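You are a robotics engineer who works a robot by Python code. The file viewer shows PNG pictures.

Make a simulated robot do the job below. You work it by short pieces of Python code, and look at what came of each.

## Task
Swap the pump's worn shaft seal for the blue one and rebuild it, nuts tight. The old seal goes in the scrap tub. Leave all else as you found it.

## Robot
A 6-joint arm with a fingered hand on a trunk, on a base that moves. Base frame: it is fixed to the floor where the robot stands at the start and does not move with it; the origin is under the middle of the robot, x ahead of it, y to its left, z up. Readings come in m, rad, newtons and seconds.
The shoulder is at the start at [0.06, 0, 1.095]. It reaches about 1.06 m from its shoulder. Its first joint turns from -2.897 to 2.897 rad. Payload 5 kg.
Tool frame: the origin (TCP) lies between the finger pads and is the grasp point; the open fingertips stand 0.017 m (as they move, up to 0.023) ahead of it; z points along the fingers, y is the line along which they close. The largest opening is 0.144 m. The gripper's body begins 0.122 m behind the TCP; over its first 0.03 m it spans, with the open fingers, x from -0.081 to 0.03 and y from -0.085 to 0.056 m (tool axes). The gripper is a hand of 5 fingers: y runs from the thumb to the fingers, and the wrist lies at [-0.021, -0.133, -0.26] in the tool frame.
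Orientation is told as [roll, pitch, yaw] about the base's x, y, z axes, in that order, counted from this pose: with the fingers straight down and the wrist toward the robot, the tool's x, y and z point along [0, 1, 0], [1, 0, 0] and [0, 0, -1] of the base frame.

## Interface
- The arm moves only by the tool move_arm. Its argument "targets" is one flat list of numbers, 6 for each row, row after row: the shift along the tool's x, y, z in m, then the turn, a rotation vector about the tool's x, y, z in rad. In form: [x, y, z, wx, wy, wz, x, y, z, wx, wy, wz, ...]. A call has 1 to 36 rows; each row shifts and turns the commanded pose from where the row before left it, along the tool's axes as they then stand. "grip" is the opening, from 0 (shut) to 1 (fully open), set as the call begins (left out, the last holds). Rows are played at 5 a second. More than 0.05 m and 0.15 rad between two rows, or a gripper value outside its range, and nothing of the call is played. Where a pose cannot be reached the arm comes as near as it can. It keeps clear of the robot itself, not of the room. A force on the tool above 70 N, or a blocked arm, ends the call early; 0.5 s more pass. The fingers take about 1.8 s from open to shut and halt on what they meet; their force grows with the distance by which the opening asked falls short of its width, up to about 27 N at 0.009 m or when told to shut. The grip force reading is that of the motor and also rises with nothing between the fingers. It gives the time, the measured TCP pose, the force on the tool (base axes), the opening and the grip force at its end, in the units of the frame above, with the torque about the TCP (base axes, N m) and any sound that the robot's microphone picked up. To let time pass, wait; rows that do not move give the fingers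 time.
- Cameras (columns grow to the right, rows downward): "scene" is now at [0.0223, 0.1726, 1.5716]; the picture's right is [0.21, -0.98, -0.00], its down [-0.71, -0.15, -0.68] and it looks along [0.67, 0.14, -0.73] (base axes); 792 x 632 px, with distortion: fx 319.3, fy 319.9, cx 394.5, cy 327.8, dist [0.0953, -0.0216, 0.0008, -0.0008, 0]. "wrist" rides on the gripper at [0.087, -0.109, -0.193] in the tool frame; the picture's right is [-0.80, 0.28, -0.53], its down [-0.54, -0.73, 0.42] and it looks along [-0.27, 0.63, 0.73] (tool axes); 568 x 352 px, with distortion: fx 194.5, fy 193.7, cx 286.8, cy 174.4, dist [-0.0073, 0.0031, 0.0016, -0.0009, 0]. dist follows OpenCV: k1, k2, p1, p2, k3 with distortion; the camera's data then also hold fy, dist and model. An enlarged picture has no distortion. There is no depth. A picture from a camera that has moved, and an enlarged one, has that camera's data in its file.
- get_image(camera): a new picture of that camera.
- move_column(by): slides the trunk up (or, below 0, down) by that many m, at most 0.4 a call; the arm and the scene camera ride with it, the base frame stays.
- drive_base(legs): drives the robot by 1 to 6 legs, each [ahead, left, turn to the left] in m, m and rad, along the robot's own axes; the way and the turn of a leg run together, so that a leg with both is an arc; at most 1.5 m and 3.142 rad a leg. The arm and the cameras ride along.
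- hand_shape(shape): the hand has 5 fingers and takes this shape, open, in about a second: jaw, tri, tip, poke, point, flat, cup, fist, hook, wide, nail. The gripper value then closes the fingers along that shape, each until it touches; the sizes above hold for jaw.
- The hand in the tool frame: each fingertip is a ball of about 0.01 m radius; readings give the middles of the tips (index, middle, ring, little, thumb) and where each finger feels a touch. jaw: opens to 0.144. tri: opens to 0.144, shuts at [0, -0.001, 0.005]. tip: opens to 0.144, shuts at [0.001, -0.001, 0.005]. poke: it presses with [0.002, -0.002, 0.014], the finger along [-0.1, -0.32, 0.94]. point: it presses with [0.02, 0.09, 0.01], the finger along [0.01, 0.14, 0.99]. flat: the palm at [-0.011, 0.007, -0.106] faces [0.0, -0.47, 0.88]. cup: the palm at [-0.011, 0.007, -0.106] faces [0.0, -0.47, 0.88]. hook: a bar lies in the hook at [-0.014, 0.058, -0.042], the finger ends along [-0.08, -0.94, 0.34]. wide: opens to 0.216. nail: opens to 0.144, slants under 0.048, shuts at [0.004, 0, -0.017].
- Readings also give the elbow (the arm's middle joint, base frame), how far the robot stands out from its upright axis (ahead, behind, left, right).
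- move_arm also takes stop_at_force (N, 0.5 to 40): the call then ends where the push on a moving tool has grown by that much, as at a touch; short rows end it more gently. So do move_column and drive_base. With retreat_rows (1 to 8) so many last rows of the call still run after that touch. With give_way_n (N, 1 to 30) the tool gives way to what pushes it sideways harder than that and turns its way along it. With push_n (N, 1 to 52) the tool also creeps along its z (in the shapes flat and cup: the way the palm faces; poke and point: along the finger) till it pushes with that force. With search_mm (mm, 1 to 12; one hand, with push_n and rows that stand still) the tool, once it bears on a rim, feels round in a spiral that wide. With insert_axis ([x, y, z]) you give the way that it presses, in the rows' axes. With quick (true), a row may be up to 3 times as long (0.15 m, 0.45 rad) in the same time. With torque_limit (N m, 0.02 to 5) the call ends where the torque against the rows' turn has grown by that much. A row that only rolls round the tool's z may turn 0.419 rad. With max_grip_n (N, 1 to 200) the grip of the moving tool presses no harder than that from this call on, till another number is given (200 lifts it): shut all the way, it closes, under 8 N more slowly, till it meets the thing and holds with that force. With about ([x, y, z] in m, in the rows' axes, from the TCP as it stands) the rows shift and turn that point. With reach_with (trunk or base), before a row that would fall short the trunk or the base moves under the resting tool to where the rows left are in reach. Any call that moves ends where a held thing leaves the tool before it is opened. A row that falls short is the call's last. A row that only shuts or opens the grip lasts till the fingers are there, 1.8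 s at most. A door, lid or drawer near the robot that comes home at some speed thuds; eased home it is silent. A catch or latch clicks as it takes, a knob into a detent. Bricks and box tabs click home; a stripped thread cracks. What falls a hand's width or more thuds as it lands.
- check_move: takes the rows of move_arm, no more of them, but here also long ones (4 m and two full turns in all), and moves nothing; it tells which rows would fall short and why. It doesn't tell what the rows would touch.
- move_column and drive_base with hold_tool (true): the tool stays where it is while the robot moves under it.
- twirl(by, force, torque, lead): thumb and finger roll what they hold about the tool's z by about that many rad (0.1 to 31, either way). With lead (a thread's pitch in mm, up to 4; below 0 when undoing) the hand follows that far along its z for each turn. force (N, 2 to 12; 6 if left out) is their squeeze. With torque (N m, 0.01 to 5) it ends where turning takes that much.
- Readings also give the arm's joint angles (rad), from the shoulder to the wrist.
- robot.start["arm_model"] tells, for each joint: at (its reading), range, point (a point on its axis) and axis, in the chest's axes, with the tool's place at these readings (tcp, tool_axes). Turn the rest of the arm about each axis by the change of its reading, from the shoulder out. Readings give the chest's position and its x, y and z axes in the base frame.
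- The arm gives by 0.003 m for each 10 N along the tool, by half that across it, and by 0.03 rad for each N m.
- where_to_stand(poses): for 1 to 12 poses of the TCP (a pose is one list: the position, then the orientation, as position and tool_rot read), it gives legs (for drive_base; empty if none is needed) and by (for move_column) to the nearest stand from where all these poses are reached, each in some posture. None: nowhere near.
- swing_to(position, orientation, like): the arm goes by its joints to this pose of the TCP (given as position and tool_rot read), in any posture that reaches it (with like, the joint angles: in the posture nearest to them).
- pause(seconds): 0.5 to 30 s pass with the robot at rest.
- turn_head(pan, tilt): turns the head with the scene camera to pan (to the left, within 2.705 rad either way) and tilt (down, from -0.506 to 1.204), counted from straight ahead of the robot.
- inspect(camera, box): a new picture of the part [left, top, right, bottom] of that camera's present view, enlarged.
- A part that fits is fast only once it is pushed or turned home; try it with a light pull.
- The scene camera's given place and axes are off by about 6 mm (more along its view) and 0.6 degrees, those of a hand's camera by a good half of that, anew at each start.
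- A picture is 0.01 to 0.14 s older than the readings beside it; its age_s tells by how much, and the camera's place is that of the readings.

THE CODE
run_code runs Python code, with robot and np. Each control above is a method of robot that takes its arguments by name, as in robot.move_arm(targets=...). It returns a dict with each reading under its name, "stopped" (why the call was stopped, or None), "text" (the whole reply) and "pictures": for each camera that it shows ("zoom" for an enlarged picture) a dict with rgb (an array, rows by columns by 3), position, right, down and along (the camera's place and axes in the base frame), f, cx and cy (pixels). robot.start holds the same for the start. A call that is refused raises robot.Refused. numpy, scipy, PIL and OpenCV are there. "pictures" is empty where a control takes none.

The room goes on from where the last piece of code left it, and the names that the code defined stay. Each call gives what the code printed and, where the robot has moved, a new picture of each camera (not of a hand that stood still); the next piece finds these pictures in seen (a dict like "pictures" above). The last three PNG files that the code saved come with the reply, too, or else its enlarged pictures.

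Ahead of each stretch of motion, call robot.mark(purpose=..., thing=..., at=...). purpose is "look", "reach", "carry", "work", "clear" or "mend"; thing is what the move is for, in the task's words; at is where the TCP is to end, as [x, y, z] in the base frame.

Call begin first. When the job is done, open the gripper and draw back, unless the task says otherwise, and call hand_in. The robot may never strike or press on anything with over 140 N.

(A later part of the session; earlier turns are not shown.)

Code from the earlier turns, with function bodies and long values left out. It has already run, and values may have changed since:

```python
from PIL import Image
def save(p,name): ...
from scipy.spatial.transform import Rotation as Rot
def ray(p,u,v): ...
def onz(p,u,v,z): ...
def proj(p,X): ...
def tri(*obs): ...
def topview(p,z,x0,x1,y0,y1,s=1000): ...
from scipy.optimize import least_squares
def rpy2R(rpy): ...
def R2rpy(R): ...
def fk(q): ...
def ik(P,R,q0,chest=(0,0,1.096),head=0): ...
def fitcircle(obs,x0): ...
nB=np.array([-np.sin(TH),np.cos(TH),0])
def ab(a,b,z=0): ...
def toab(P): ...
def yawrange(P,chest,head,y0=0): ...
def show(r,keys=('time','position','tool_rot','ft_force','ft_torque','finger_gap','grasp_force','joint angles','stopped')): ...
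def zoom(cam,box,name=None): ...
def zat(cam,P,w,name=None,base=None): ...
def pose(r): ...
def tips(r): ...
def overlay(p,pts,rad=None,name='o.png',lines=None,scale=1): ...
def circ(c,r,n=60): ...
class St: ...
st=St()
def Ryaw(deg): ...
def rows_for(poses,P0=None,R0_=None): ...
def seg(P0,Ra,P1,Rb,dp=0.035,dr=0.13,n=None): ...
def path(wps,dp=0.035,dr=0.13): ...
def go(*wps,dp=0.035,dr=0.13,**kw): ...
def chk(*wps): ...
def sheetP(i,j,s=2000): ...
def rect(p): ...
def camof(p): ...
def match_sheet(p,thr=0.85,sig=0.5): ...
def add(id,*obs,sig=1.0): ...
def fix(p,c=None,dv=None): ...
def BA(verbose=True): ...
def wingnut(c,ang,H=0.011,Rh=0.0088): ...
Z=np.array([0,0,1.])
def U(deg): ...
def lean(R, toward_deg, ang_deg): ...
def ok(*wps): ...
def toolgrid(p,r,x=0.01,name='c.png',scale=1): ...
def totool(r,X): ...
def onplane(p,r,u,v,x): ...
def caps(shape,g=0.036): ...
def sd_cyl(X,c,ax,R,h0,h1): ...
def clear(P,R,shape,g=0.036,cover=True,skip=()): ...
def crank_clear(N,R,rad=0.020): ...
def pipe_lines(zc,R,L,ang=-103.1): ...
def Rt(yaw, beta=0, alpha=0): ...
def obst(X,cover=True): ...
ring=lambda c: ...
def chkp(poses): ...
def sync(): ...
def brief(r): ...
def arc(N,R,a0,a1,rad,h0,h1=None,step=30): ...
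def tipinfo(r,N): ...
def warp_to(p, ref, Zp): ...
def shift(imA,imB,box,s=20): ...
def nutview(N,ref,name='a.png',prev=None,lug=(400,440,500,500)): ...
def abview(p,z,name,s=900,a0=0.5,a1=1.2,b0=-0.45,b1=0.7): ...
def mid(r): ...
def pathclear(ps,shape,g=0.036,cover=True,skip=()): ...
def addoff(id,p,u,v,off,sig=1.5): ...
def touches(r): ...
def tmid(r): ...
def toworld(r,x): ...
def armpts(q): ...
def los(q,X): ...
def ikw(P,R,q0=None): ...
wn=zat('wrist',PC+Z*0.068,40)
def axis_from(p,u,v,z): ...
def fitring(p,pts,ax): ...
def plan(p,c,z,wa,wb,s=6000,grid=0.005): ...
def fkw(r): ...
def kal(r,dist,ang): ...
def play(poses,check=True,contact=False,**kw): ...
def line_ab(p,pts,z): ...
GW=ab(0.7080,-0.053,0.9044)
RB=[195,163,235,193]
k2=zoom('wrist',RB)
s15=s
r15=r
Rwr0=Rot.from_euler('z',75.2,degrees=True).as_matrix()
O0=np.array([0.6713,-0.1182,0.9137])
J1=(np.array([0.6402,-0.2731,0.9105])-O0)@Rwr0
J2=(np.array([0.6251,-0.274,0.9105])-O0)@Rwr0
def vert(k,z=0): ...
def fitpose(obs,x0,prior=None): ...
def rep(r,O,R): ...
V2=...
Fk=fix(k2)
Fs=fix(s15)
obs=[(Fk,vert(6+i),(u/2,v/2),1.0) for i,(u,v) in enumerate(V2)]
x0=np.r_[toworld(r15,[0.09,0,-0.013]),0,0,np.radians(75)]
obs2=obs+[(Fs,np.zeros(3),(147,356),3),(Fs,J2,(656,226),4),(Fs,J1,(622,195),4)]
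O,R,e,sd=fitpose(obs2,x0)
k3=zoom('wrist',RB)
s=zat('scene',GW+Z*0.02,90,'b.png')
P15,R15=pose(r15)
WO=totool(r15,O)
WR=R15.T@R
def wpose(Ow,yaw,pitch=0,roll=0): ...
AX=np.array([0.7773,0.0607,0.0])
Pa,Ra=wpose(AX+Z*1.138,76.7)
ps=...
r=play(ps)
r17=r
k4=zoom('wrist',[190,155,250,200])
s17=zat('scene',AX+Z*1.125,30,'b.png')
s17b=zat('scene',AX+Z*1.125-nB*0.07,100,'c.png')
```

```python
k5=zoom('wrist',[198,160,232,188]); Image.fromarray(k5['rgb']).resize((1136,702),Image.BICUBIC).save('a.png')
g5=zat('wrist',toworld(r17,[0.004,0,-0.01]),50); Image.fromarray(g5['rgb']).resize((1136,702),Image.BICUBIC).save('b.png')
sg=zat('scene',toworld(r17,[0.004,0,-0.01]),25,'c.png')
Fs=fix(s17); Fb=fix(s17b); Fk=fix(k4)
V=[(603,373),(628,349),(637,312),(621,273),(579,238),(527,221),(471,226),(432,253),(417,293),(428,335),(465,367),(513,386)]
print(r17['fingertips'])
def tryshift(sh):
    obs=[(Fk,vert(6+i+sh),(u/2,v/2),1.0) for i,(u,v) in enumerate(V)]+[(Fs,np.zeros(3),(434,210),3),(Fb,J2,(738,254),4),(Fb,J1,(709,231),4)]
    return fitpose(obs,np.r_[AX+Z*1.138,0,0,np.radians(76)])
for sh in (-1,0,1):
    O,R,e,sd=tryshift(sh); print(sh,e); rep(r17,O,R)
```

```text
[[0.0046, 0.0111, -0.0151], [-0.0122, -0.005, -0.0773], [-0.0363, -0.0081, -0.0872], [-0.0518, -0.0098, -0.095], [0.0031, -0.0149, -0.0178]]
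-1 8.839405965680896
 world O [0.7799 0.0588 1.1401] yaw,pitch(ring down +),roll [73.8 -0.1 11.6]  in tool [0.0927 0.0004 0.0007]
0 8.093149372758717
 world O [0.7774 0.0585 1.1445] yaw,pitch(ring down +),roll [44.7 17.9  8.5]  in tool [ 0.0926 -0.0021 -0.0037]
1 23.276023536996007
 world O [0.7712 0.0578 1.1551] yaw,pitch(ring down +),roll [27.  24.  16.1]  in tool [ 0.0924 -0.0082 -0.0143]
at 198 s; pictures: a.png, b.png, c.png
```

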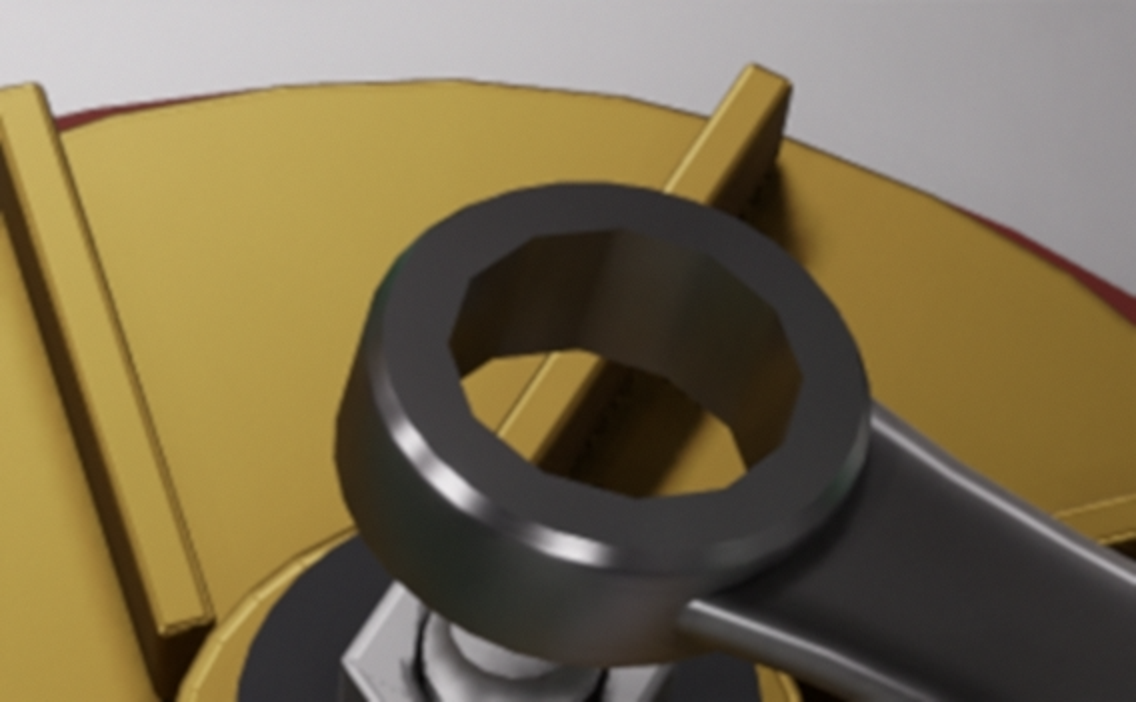

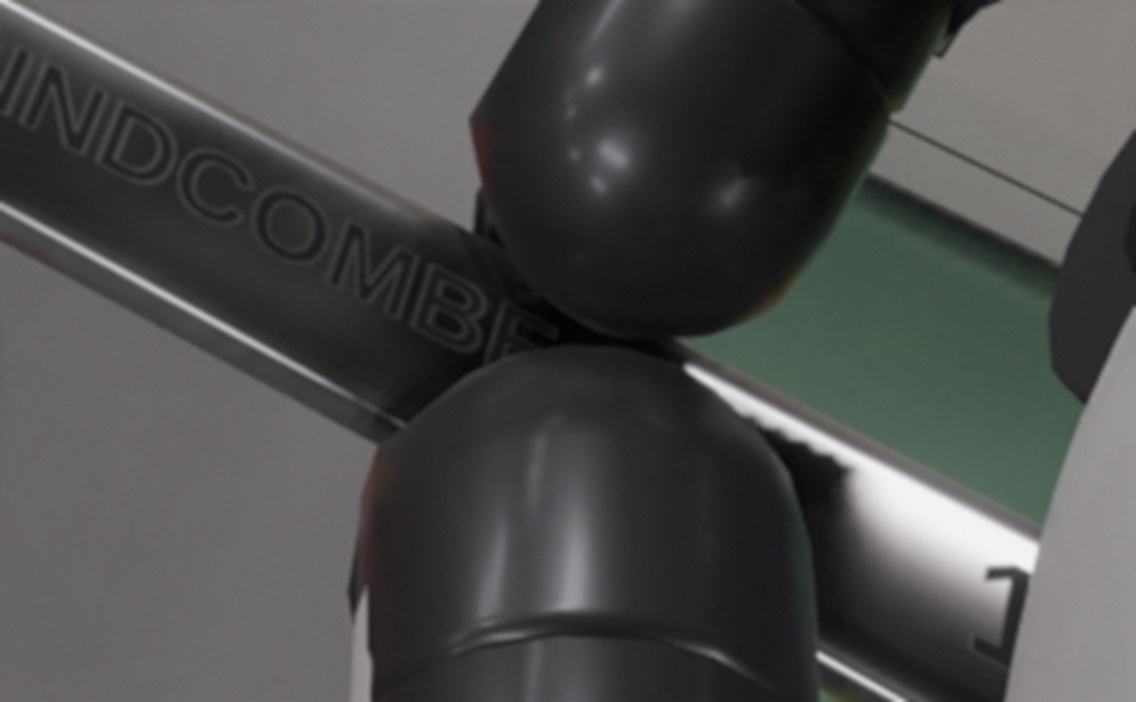

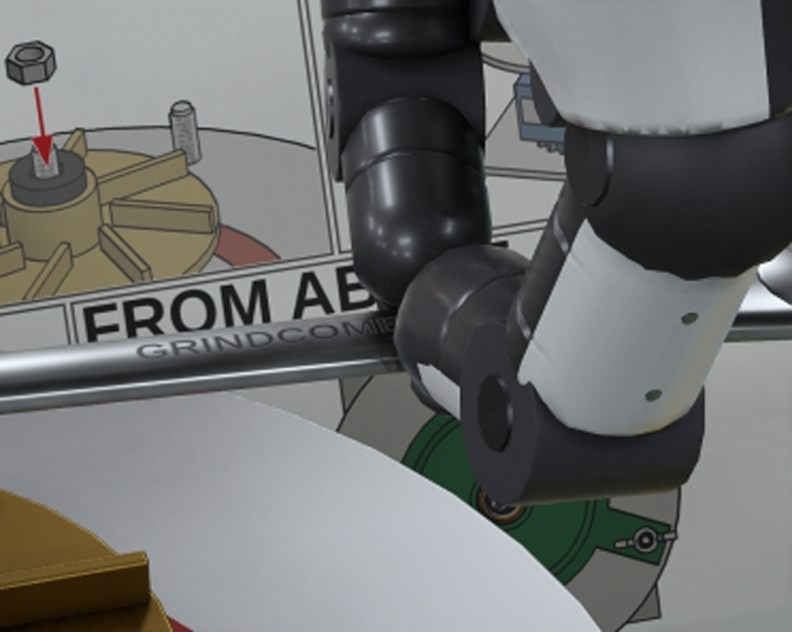

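```python
HR=0.0088
def ringobs(p,top,bot={},s=1.0,sc=2):
    return [(p,vert(k),(u/sc,v/sc),s) for k,(u,v) in top.items()]+[(p,vert(k,-HR),(u/sc,v/sc),s) for k,(u,v) in bot.items()]
# check ring height on the earlier view
for HR in (0.0082,0.0086,0.009):
    ob=ringobs(fix(k2),{6+i:uv for i,uv in enumerate(V2)},{8:(686,380),9:(621,329),10:(538,311),11:(456,329)})
    O_,R_,e,sd=fitpose(ob,x0); print(HR,e,sd); rep(r15,O_,R_)
HR=0.0088
Fk=fix(k5)
top={6:(785,444),7:(802,379),8:(778,313),9:(712,255),10:(620,229),11:(532,238),12:(470,279),13:(450,344),16:(638,497),17:(724,488)}
bot={8:(732,429),9:(668,379),10:(578,349),11:(490,359)}
ob=ringobs(Fk,top,bot)
O,R,e,sd=fitpose(ob,np.r_[AX+Z*1.138,0,0,np.radians(76)]); print(e,sd); rep(r17,O,R)
O,R,e,sd=fitpose(ob+[(fix(s17),np.zeros(3),(434,210),3),(fix(s17b),J2,(738,254),4),(fix(s17b),J1,(709,231),4)],np.r_[AX+Z*1.138,0,0,np.radians(76)]); print(e,sd); rep(r17,O,R)
def hexl(c,ang,r=0.0075): return [np.array(c)+r*U(ang+60*k) for k in range(7)]
for p,pts in ((fix(k4),[(350/2,487/2),(398/2,566/2),(513/2,566/2)]),):
    X=np.array([onz(p,u,v,1.1152) for u,v in pts]); c=X[0]+X[2]-X[1]; print('nut centre wrist',c,[np.degrees(np.arctan2(*(x-c)[1::-1]))%60 for x in X])
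print('scene shaft',onz(fix(s17),440,351,1.1196))
overlay(Fk,None,None,'a.png',lines=[[O+R@vert(k,z) for k in range(13)] for z in (0,-HR)]+[hexl(AX+Z*1.1152,46.7)],scale=2)
overlay(fix(s17),None,None,'b.png',lines=[[O+R@vert(k,z) for k in range(13)] for z in (0,-HR)]+[hexl(AX+Z*1.1152,46.7)])
```

```text
0.0082 3.594781901276633 [0.0004 0.0001 0.0007 0.0055 0.0055 0.0033]
 world O [ 0.7009 -0.1282  0.9184] yaw,pitch(ring down +),roll [74.6 10.5  0.4]  in tool [ 0.0922 -0.0027  0.0026]
0.0086 3.600563818292983 [0.0004 0.0001 0.0007 0.0054 0.0054 0.0033]
 world O [ 0.7012 -0.1283  0.9178] yaw,pitch(ring down +),roll [74.6 10.2 -0.5]  in tool [ 0.0922 -0.0024  0.0032]
0.009 3.5966255871173587 [0.0004 0.0001 0.0007 0.0053 0.0053 0.0033]
 world O [ 0.7015 -0.1284  0.9172] yaw,pitch(ring down +),roll [74.6 10.  -1.4]  in tool [ 0.0922 -0.002   0.0038]
1.6370628849487048 [0.0004 0.0001 0.0007 0.005  0.0049 0.0037]
 world O [0.7798 0.0587 1.1401] yaw,pitch(ring down +),roll [75.1 -2.3 11.4]  in tool [0.0926 0.0004 0.0008]
1.7707096836919618 [0.0003 0.     0.0005 0.0046 0.0043 0.0035]
 world O [0.7795 0.0587 1.1407] yaw,pitch(ring down +),roll [75.2 -2.1 11.4]  in tool [ 0.0926 -0.      0.0001]
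nut centre wrist [0.7772 0.0606 1.1152] [np.float64(44.78039363275364), np.float64(39.2974172917896), np.float64(42.49325512148221)]
scene shaft [0.7767 0.0609 1.1196]
at 198 s; pictures: a.png, b.png
```

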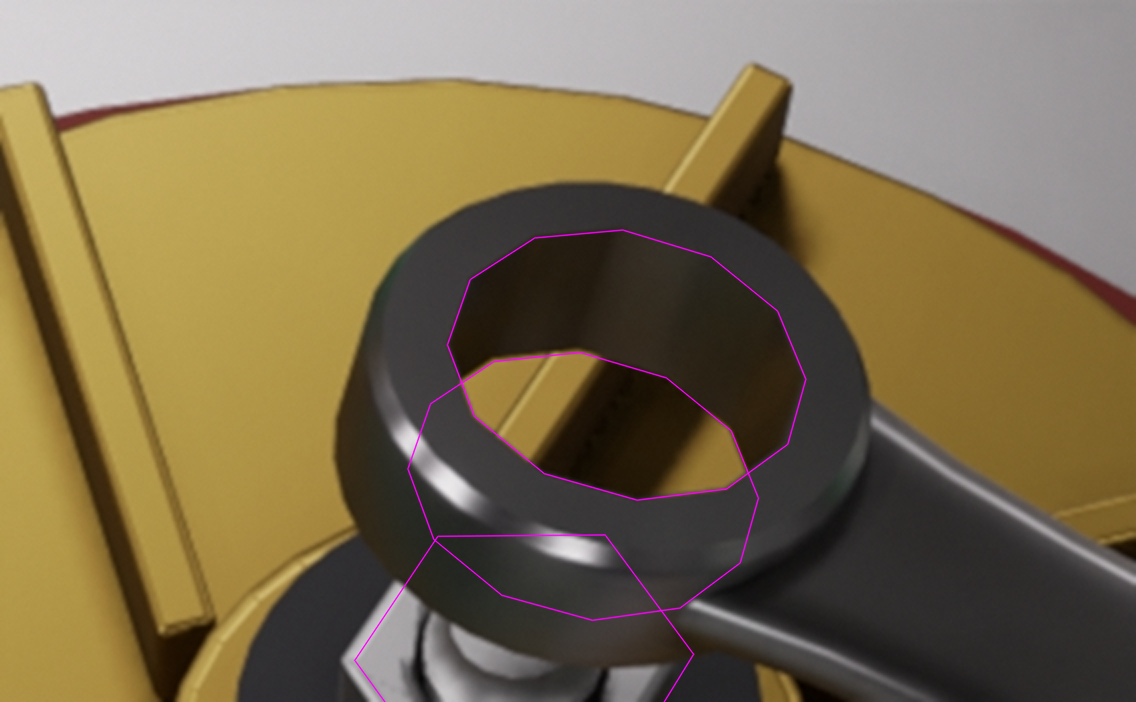

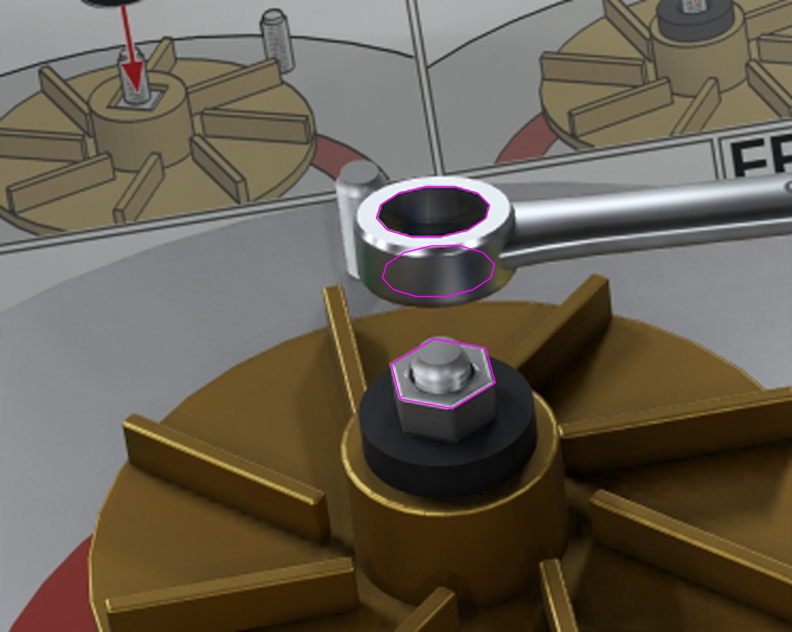

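```python
X=np.array([onz(fix(wn),u/2,v/2,1.1155) for u,v in [(577,235),(707,302),(725,421),(614,486),(481,417),(463,294)]]); print('nut R',np.linalg.norm(X-X.mean(0),axis=1))
def setwrench(r,O,R):
    global WO,WR
    P,Rh=pose(r); WO=(O-P)@Rh; WR=Rh.T@R
setwrench(r17,O,R); st.P,st.R=pose(r17)   # visual measurements are tied to this reading
AXw=np.array([0.7770,0.0608,0])
robot.mark(purpose="work",thing="shaft nut",at=list(wpose(AXw+Z*1.118,76.7)[0]))
ps=seg(st.P,st.R,*wpose(AXw+Z*1.134,76.7),n=5); ps+=seg(*ps[-1],*wpose(AXw+Z*1.1265,76.7),n=3)
r=play(ps,contact=True); brief(r); print(st.err); r18=r
k6=zoom('wrist',[198,163,232,191]); s18=zat('scene',AX+Z*1.12,30); s18b=zat('scene',AX+Z*1.125-nB*0.07,100,'c.png')
Op=toworld(r,WO); Rp_=pose(r)[1]@WR
L=[[Op+Rp_@vert(k,z) for k in range(13)] for z in (0,-HR)]+[hexl(AXw+Z*1.1155,46.7)]
overlay(fix(k6),None,None,'a.png',lines=L,scale=2); overlay(fix(s18),None,None,'b.png',lines=L)
```

```text
nut R [0.0074 0.0075 0.0074 0.0075 0.0074 0.0075]
t 200.4 P [0.7586, -0.0288, 1.1154] rot [  8.4  -9.5 -12.5] F [-0.6, -0.6, -0.7] T [-0.04, -0.02, 0.03] gap 0.0028 gf 4.9 stop None ['touch: [[0.003, 0.0053, -0.0059], -, -, -, [0.0024, -0.0084, -0.0088]]']
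[-0.0001  0.0002  0.0022]
at 200 s; pictures: scene, wrist, c.png, a.png, b.png
```

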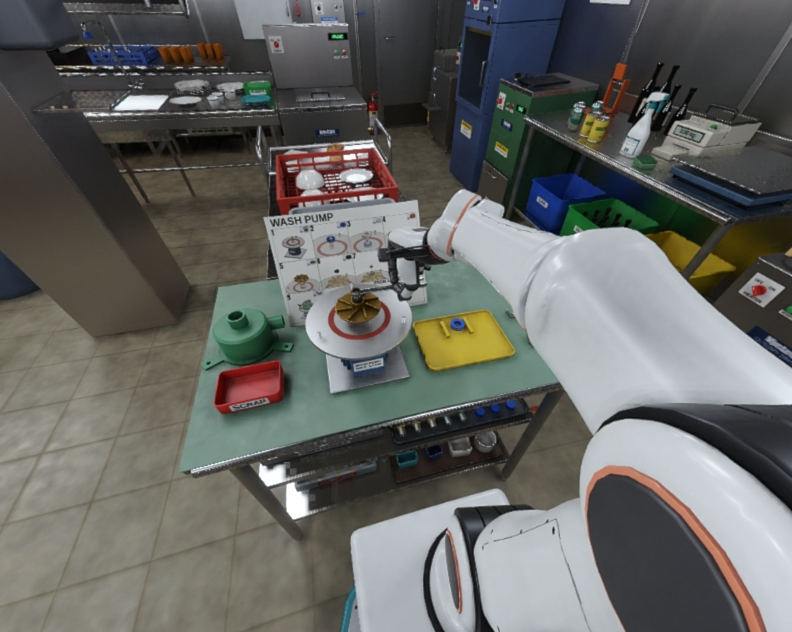

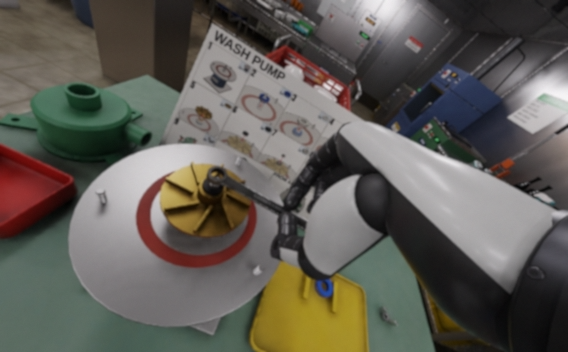

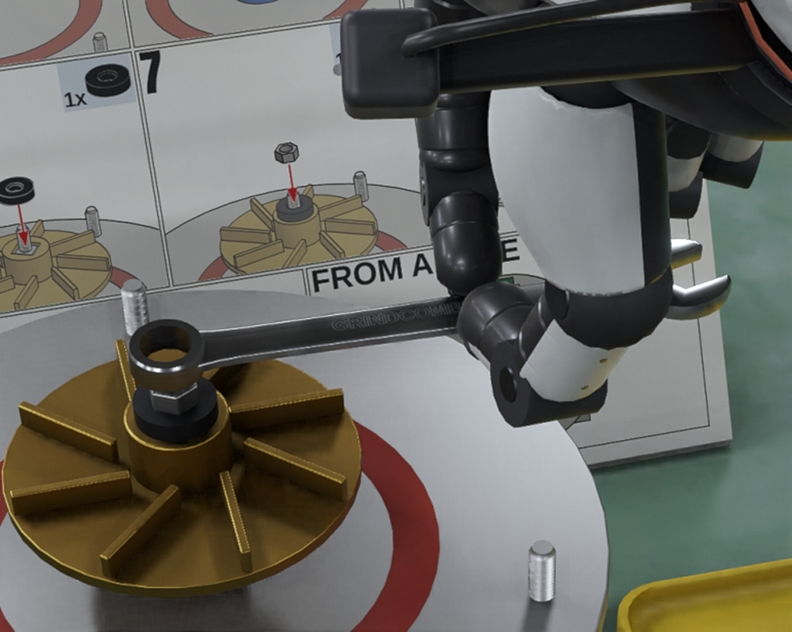

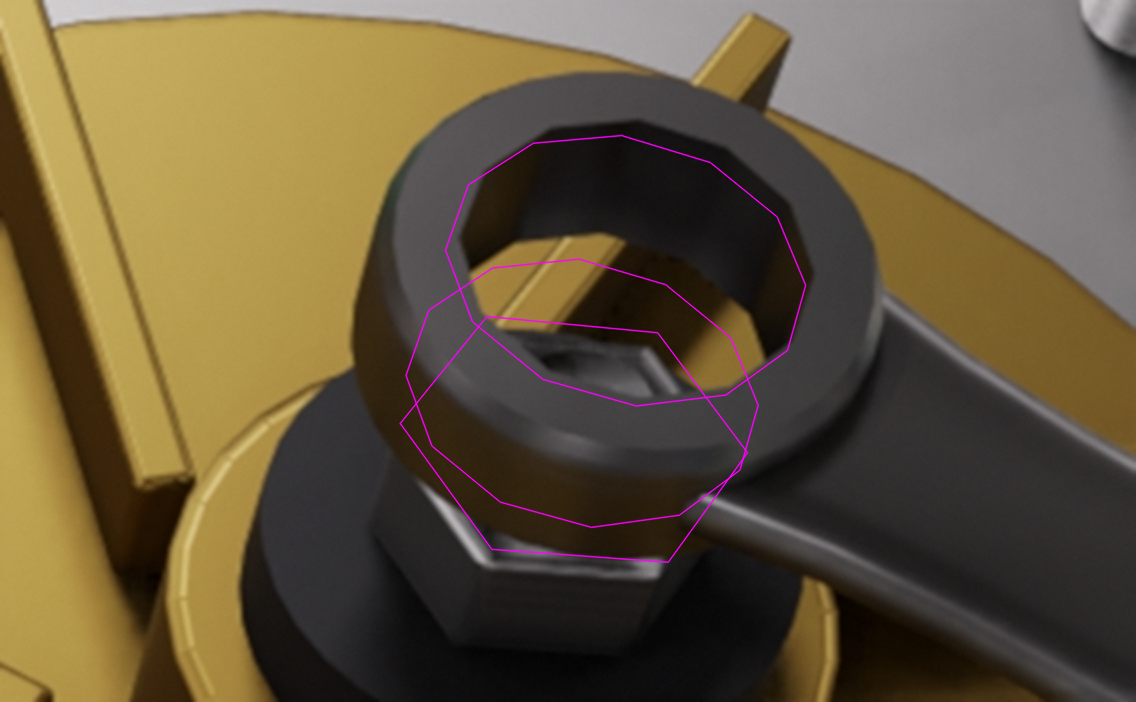

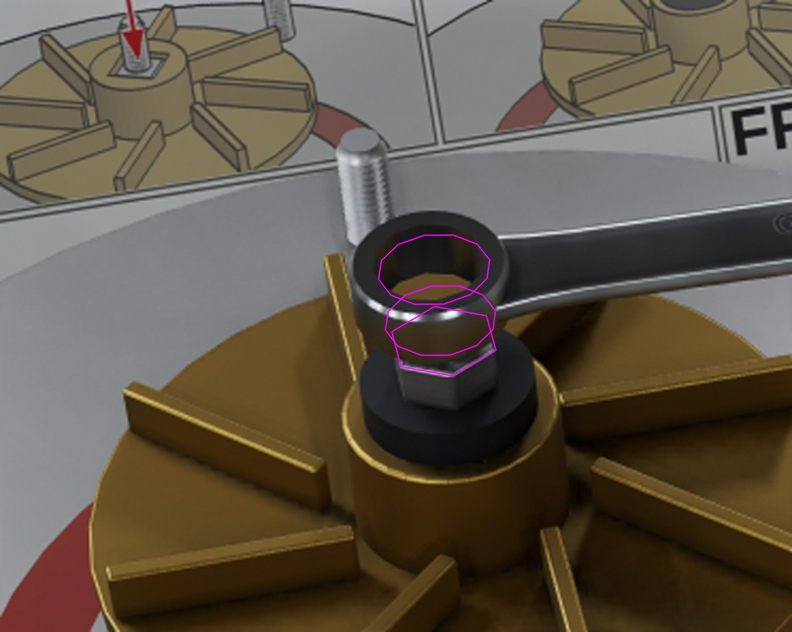

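```python
def register(p,pts):
    # shift the camera sideways so that known points fall on their pixels
    p=fix(p)
    def mk(x):
        q=dict(p); d=np.mean([X for X,_ in pts],0)-p['position']; d/=np.linalg.norm(d); a=np.cross(d,Z); a/=np.linalg.norm(a); b=np.cross(d,a)
        q['position']=p['position']+x[0]*a+x[1]*b; return q
    s=least_squares(lambda x:np.concatenate([proj(mk(x),X)[0]-uv for X,uv in pts]),[0,0],x_scale=0.001)
    print(' reg',(s.x*1000).round(2),np.abs(s.fun).max().round(1)); return mk(s.x)
def nutc(k,z=1.1155,ang=46.7): return AXw+Z*z+0.00748*U(ang+60*k)
print([ (k,(proj(fix(k6),nutc(k))[0]*2).round()) for k in range(6)],[ (k,proj(fix(s18),nutc(k))[0].round()) for k in range(6)])
```

```text
[(0, array([486., 316.])), (1, array([400., 422.])), (2, array([491., 548.])), (3, array([667., 561.])), (4, array([746., 452.])), (5, array([656., 332.]))] [(0, array([392., 331.])), (1, array([400., 366.])), (2, array([453., 375.])), (3, array([495., 350.])), (4, array([486., 315.])), (5, array([434., 306.]))]
at 200 s; pictures: none, as the robot has not moved
```

```python
Fk=register(k6,[(nutc(2),np.array([486,569])/2),(nutc(3),np.array([659,577])/2),(nutc(5),np.array([647,345])/2)])
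Fs=register(s18,[(nutc(1),np.array([400,368])),(nutc(2),np.array([453,377])),(nutc(3),np.array([495,350]))])
top={6:(797,336),7:(813,271),8:(789,204),9:(726,147),10:(637,120),11:(547,130),12:(483,173),13:(459,238),16:(646,396),17:(733,386)}
bot={8:(750,315),9:(689,262),10:(602,233),11:(513,242)}
ob=ringobs(Fk,top,bot)
O,R,e,sd=fitpose(ob,np.r_[AX+Z*1.128,0,0,np.radians(76)]); print(e,sd); rep(r18,O,R)
O,R,e,sd=fitpose(ob+[(Fs,np.zeros(3),(430,262),1.5),(fix(s18b),J2,(730,276),4),(fix(s18b),J1,(700,241),4)],np.r_[AX+Z*1.128,0,0,np.radians(76)]); print(e,sd); rep(r18,O,R); print('bottom',O-R[:,2]*HR-AXw)
L=[[O+R@vert(k,z) for k in range(13)] for z in (0,-HR)]+[hexl(AXw+Z*1.1155,46.7)]
overlay(Fk,None,None,'a.png',lines=L,scale=2); overlay(Fs,None,None,'b.png',lines=L)
```

```text
reg [ 0.05 -0.81] 1.9
 reg [ 0.05 -0.16] 1.1
1.4653126449377396 [0.0006 0.     0.0007 0.0051 0.005  0.0037]
 world O [0.7794 0.0608 1.1272] yaw,pitch(ring down +),roll [76.3  0.1 -3.2]  in tool [0.0927 0.0028 0.002 ]
1.787579625074045 [0.0003 0.     0.0004 0.0048 0.0045 0.0035]
 world O [0.7789 0.0608 1.1279] yaw,pitch(ring down +),roll [76.3  0.1 -3.2]  in tool [0.0926 0.0024 0.0012]
bottom [ 0.0023 -0.0002  1.1191]
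at 200 s; pictures: a.png, b.png
```

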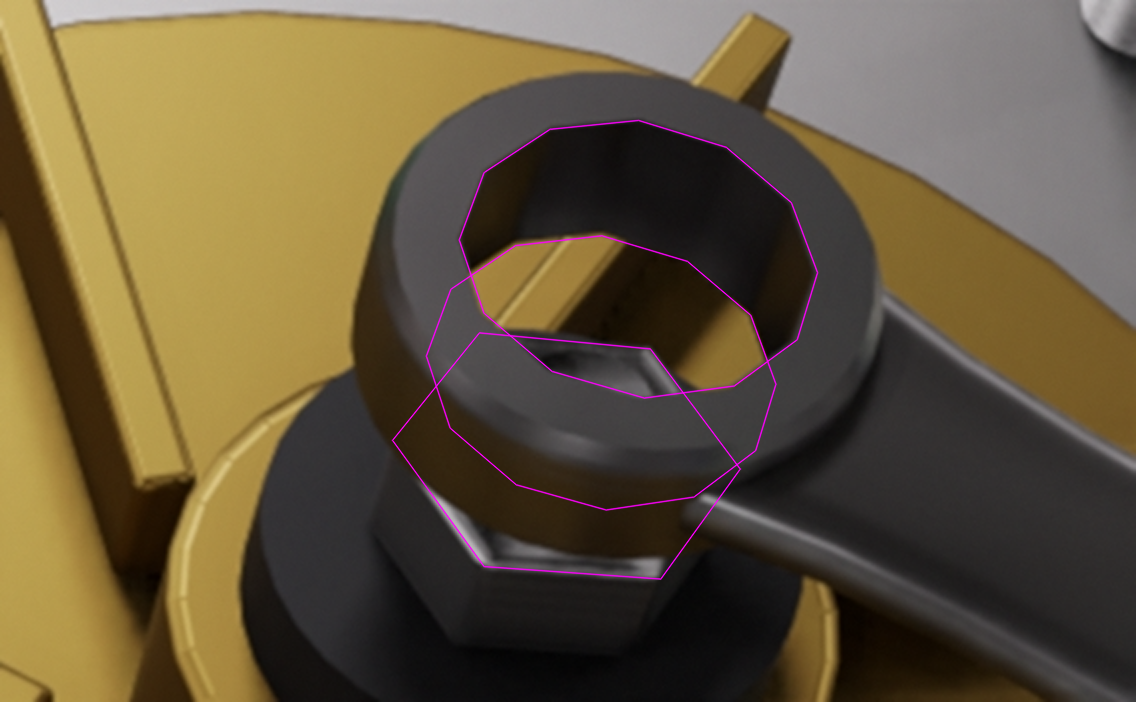

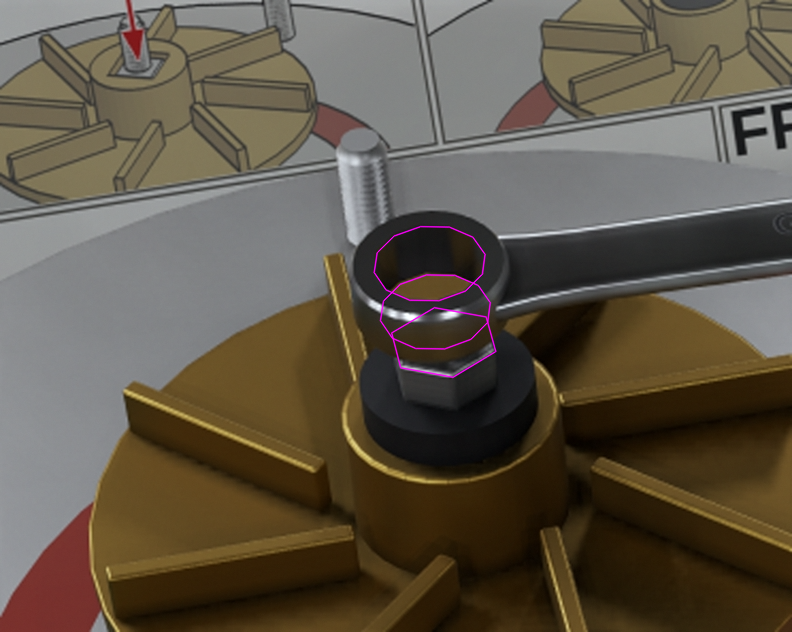

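```python
def Rzyx(y,p=0,r=0): return Rot.from_euler('ZYX',[y,p,r],degrees=True).as_matrix()
def relpose(O,R,Od,Rd,P=None,Rh=None):
    P=st.P if P is None else P; Rh=st.R if Rh is None else Rh
    D=Rd@R.T; return np.array(Od)+D@(P-O),D@Rh
p1_=relpose(O,R,AXw+Z*1.1255,Rzyx(76.7)); p2_=(p1_[0]-Z*0.006,p1_[1])
r=play(seg(st.P,st.R,*p1_,n=3)+seg(*p1_,*p2_,n=4),contact=True,stop_at_force=3); brief(r); r19=r
KB=[198,163,232,191]
k7=zoom('wrist',KB); s19=zat('scene',AX+Z*1.12,30,'b.png'); s19b=zat('scene',AX+Z*1.125-nB*0.07,100,'c.png')
Image.fromarray(k7['rgb']).resize((1136,702),Image.BICUBIC).save('a.png')
```

```text
t 202.3 P [0.7554, -0.0284, 1.1057] rot [  8.7  -6.6 -12.7] F [-0.3, -0.8, -0.4] T [0.01, -0.03, -0.02] gap 0.003 gf 8.0 stop None ['touch: [[0.0014, 0.005, -0.0075], -, -, -, [0.0022, -0.0087, -0.0067]]']
at 202 s; pictures: scene, wrist, b.png, c.png, a.png
```

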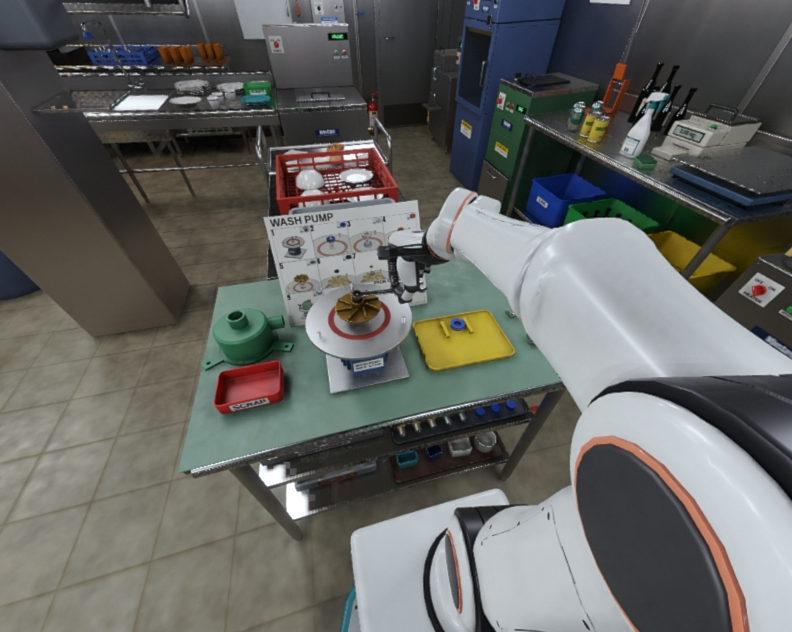

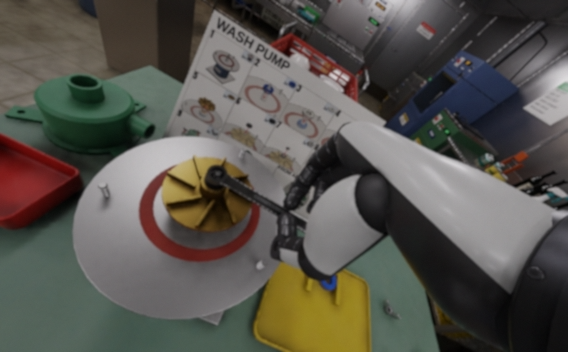

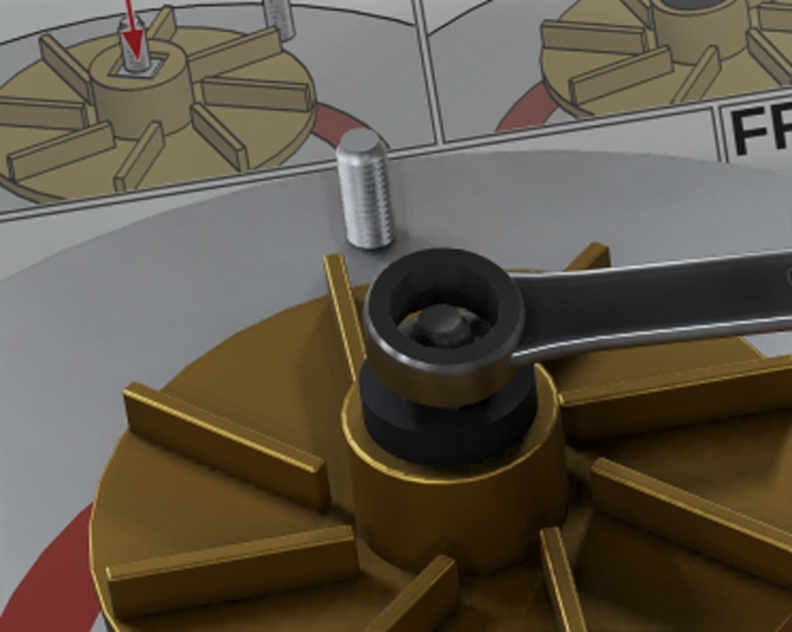

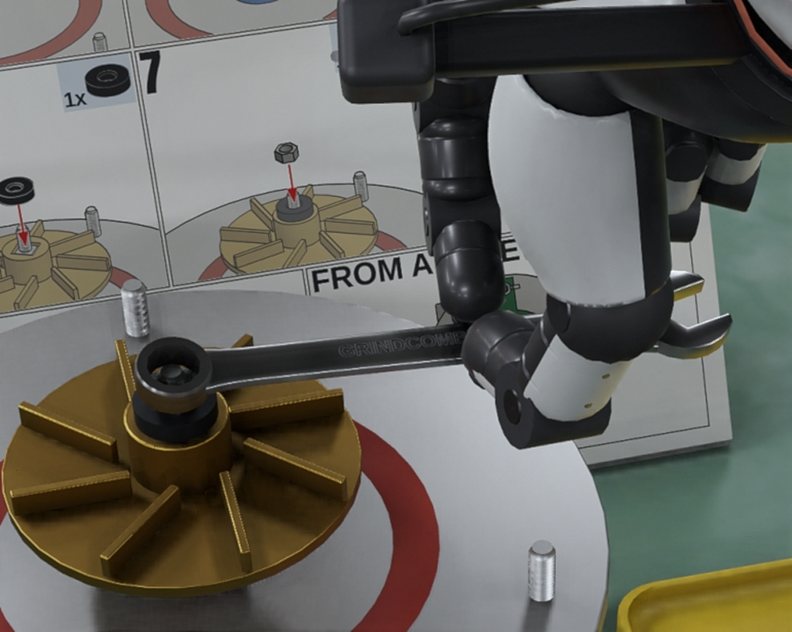

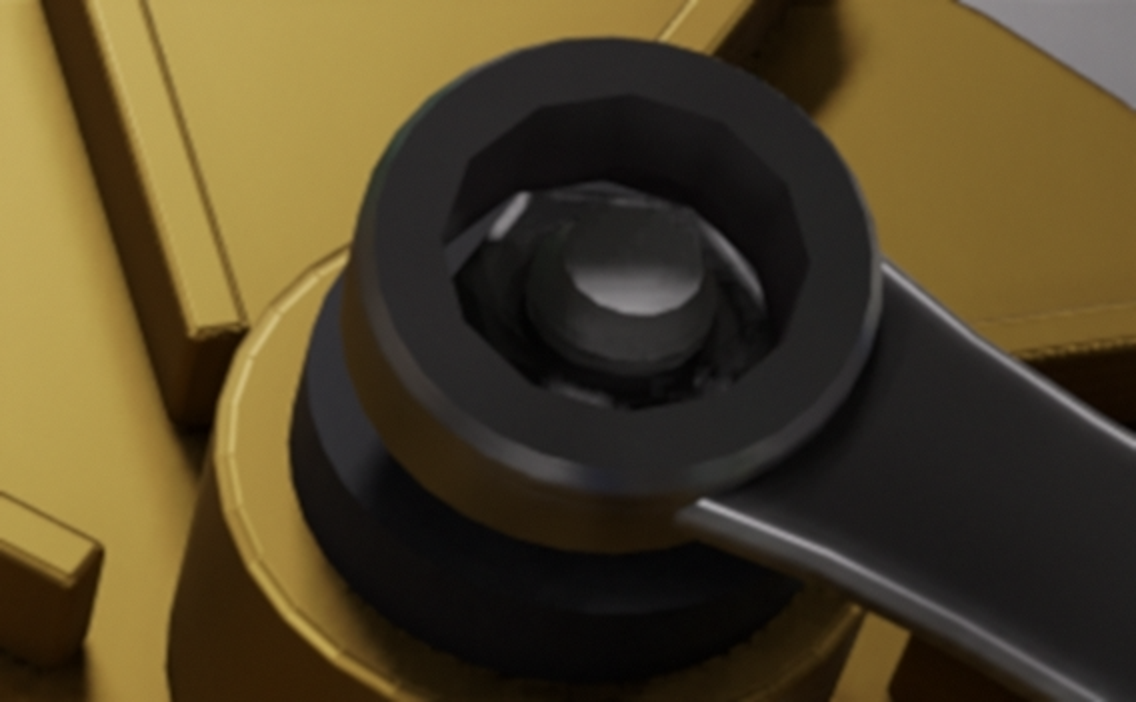

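```python
Fk=register(k7,[(AXw+Z*1.1196,np.array([633,258])/2)])
Fs=register(s19,[(AXw+Z*1.1196,np.array([440,319]))])
top={6:(787,333),7:(808,259),8:(785,182),9:(719,119),10:(632,94),11:(539,108),12:(470,160),13:(443,235),14:(467,317),15:(531,383),16:(627,409),17:(718,394)}
bot={9:(690,210),10:(601,182),11:(513,195)}
ob=ringobs(Fk,top,bot)
O,R,e,sd=fitpose(ob+[(Fs,np.zeros(3),(443,306),1.5),(fix(s19b),J2,(731,314),4),(fix(s19b),J1,(702,275),4)],np.r_[AX+Z*1.122,0,0,np.radians(76)]); print(e,sd); rep(r19,O,R); print('bottom',O-R[:,2]*HR-AXw)
print(np.array([O+R@vert(k,-HR)-AXw for k in range(12)])*1000)
L=[[O+R@vert(k,z) for k in range(13)] for z in (0,-HR)]+[hexl(AXw+Z*1.1155,46.7)]
overlay(Fk,None,None,'a.png',lines=L,scale=2); overlay(Fs,None,None,'b.png',lines=L)
```

```text
reg [-0.58 -0.51] 0.0
 reg [-0.03 -0.12] 0.0
1.8374376860878385 [0.0003 0.     0.0004 0.0052 0.0048 0.0029]
 world O [0.7741 0.061  1.1239] yaw,pitch(ring down +),roll [ 76.7  -2.9 -10.7]  in tool [ 0.0931  0.0008 -0.0042]
bottom [-0.0012  0.0003  1.1152]
[[   0.5251    7.5612 1115.613 ]
 [  -3.2839    7.4638 1114.8686]
 [  -6.5328    5.439  1114.2231]
 [  -8.3511    2.0293 1113.8495]
 [  -8.2516   -1.8517 1113.8478]
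 [  -6.2609   -5.1641 1114.2185]
 [  -2.9125   -7.0203 1114.8623]
 [   0.8966   -6.923  1115.6067]
 [   4.1455   -4.8981 1116.2522]
 [   5.9638   -1.4884 1116.6258]
 [   5.8643    2.3926 1116.6275]
 [   3.8736    5.705  1116.2568]]
at 202 s; pictures: a.png, b.png
```

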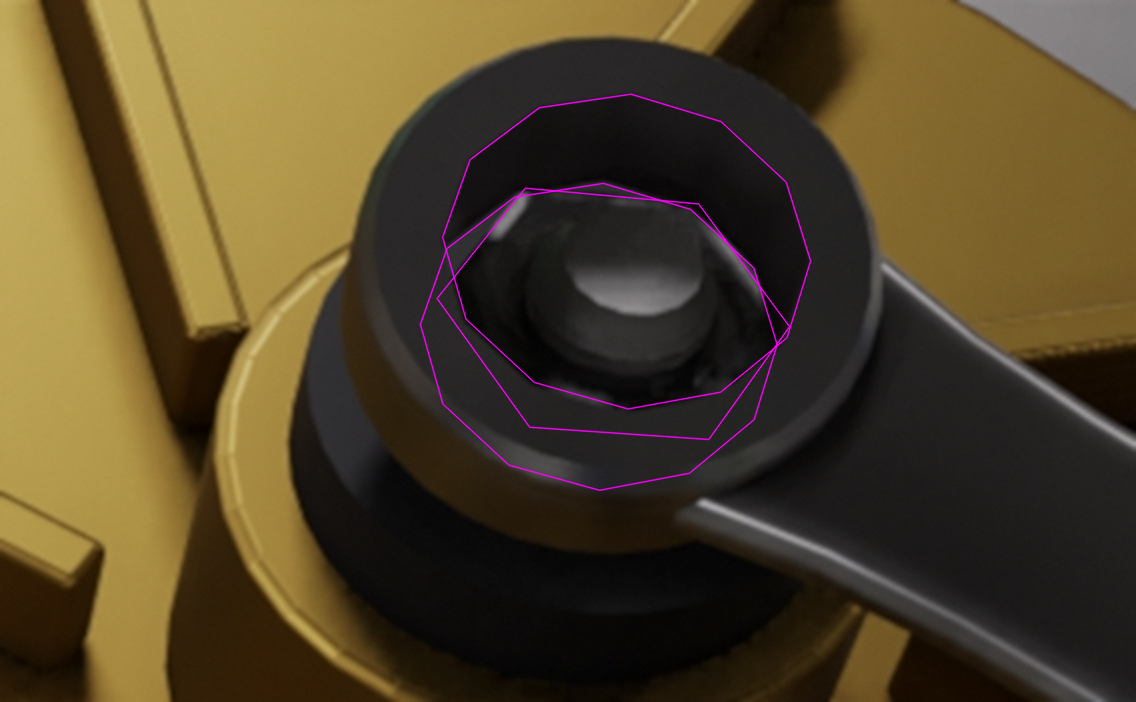

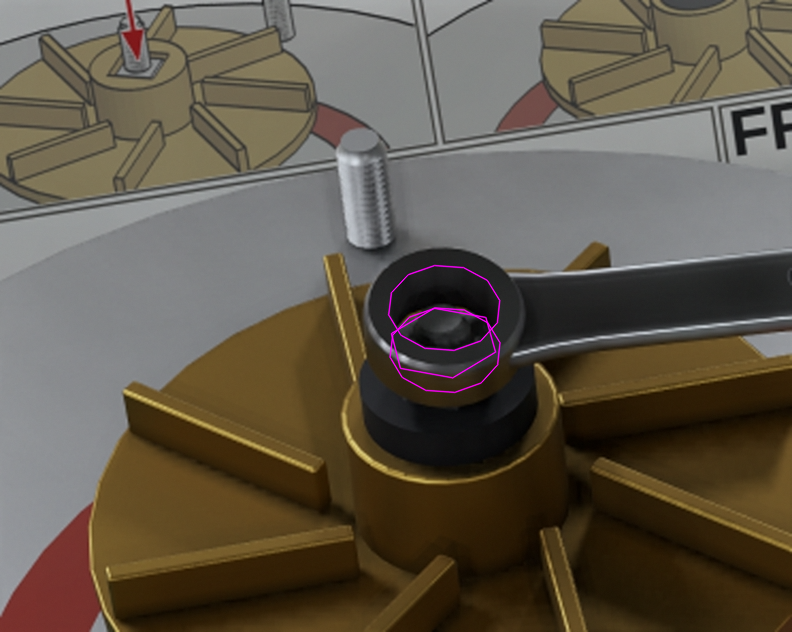

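```python
Bc=O-R[:,2]*HR
p1_=relpose(Bc,R,AXw+Z*1.1152,Rzyx(76.7,-2.9,0))
r=play(seg(st.P,st.R,*p1_,n=6),contact=True,stop_at_force=3); brief(r); r20=r
k8=zoom('wrist',KB); s20=zat('scene',AX+Z*1.12,30,'b.png'); s20b=zat('scene',AX+Z*1.125-nB*0.07,100,'c.png')
Image.fromarray(k8['rgb']).resize((1136,702),Image.BICUBIC).save('a.png')
```

```text
t 204.2 P [0.756, -0.029, 1.1049] rot [  8.7   4.  -12. ] F [-0.9, 0.6, -0.8] T [0.07, -0.02, 0.02] gap 0.002 gf 21.7 stop None ['touch: [[0.002, 0.0039, -0.0077], -, -, -, [0.0036, -0.0083, -0.0063]]']
at 204 s; pictures: scene, wrist, b.png, c.png, a.png
```

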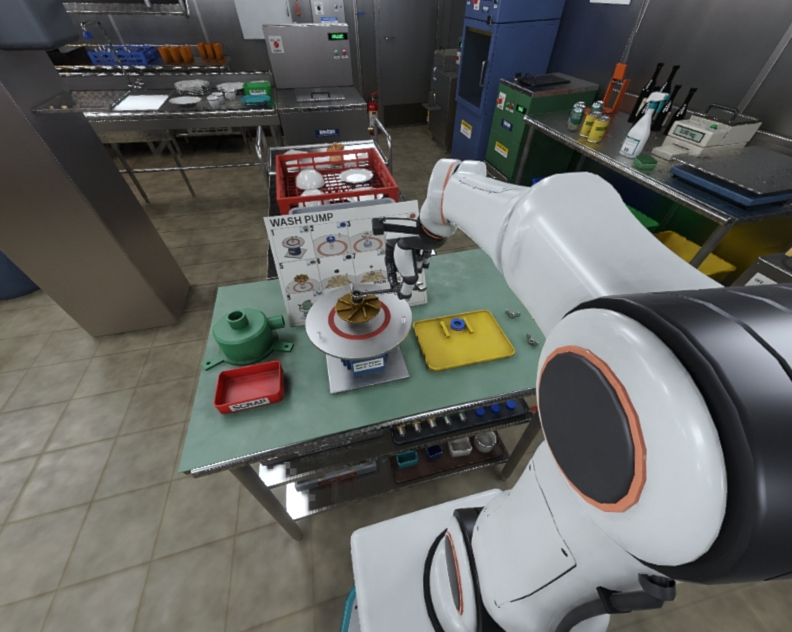

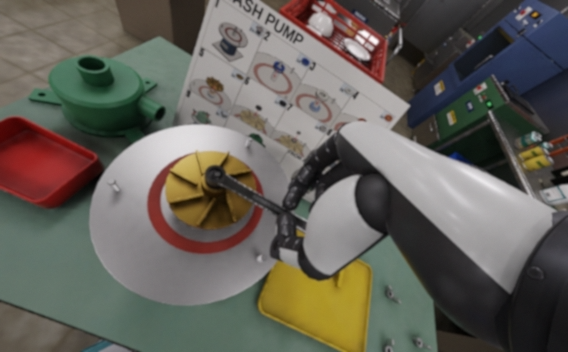

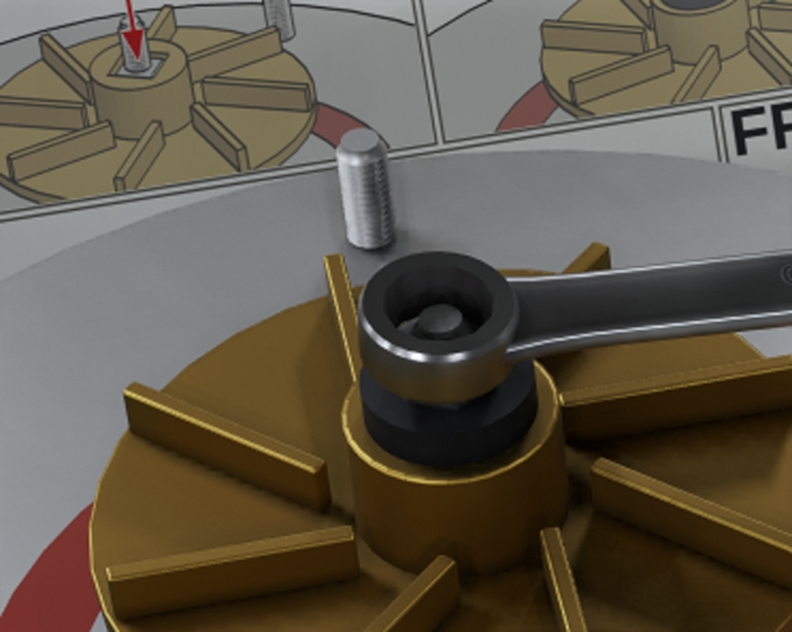

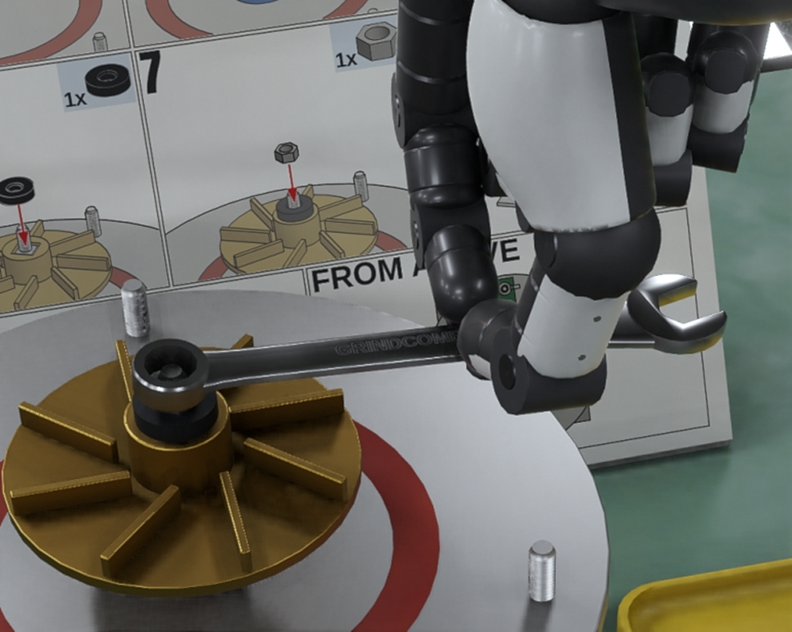

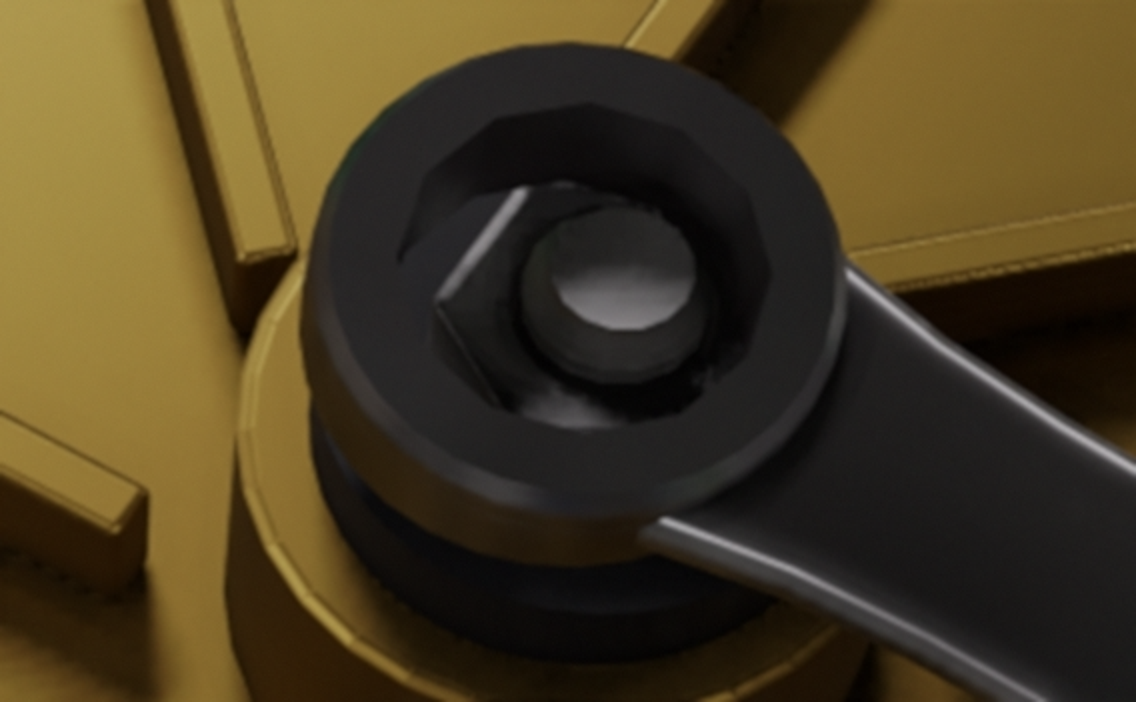

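```python
def ringfit(k,s,sb,shaft_k,shaft_s,top,bot,cs,j2,j1,r):
    Fk=register(k,[(AXw+Z*1.1196,np.array(shaft_k)/2)]); Fs=register(s,[(AXw+Z*1.1196,np.array(shaft_s))])
    ob=ringobs(Fk,top,bot)+[(Fs,np.zeros(3),cs,1.5)]+([(fix(sb),J2,j2,4),(fix(sb),J1,j1,4)] if j2 else [])
    O,R,e,sd=fitpose(ob,np.r_[AX+Z*1.122,0,0,np.radians(76)]); print(e,sd); rep(r,O,R); print('bottom',O-R[:,2]*HR-AXw)
    L=[[O+R@vert(k_,z) for k_ in range(13)] for z in (0,-HR)]+[hexl(AXw+Z*1.1155,46.7)]
    overlay(Fk,None,None,'a.png',lines=L,scale=2); overlay(Fs,None,None,'b.png',lines=L)
    return O,R
O,R=ringfit(k8,s20,s20b,(624,268),(440,319),{6:(748,351),7:(771,274),8:(748,194),9:(679,129),10:(590,102),11:(497,118),12:(427,174),13:(399,254),15:(492,404),16:(583,432),17:(677,415)},{9:(655,209),10:(564,181),11:(474,196)},(438,302),(725,311),(696,276),r20)
```

```text
reg [ 0.29 -0.31] 0.0
 reg [ 0.09 -0.2 ] 0.0
1.726503138627507 [0.0002 0.     0.0003 0.0053 0.0049 0.0029]
 world O [0.7739 0.0619 1.125 ] yaw,pitch(ring down +),roll [77.4 -3.7 -3.4]  in tool [ 0.0946 -0.0028 -0.0058]
bottom [-0.0025  0.0015  1.1163]
at 204 s; pictures: a.png, b.png
```

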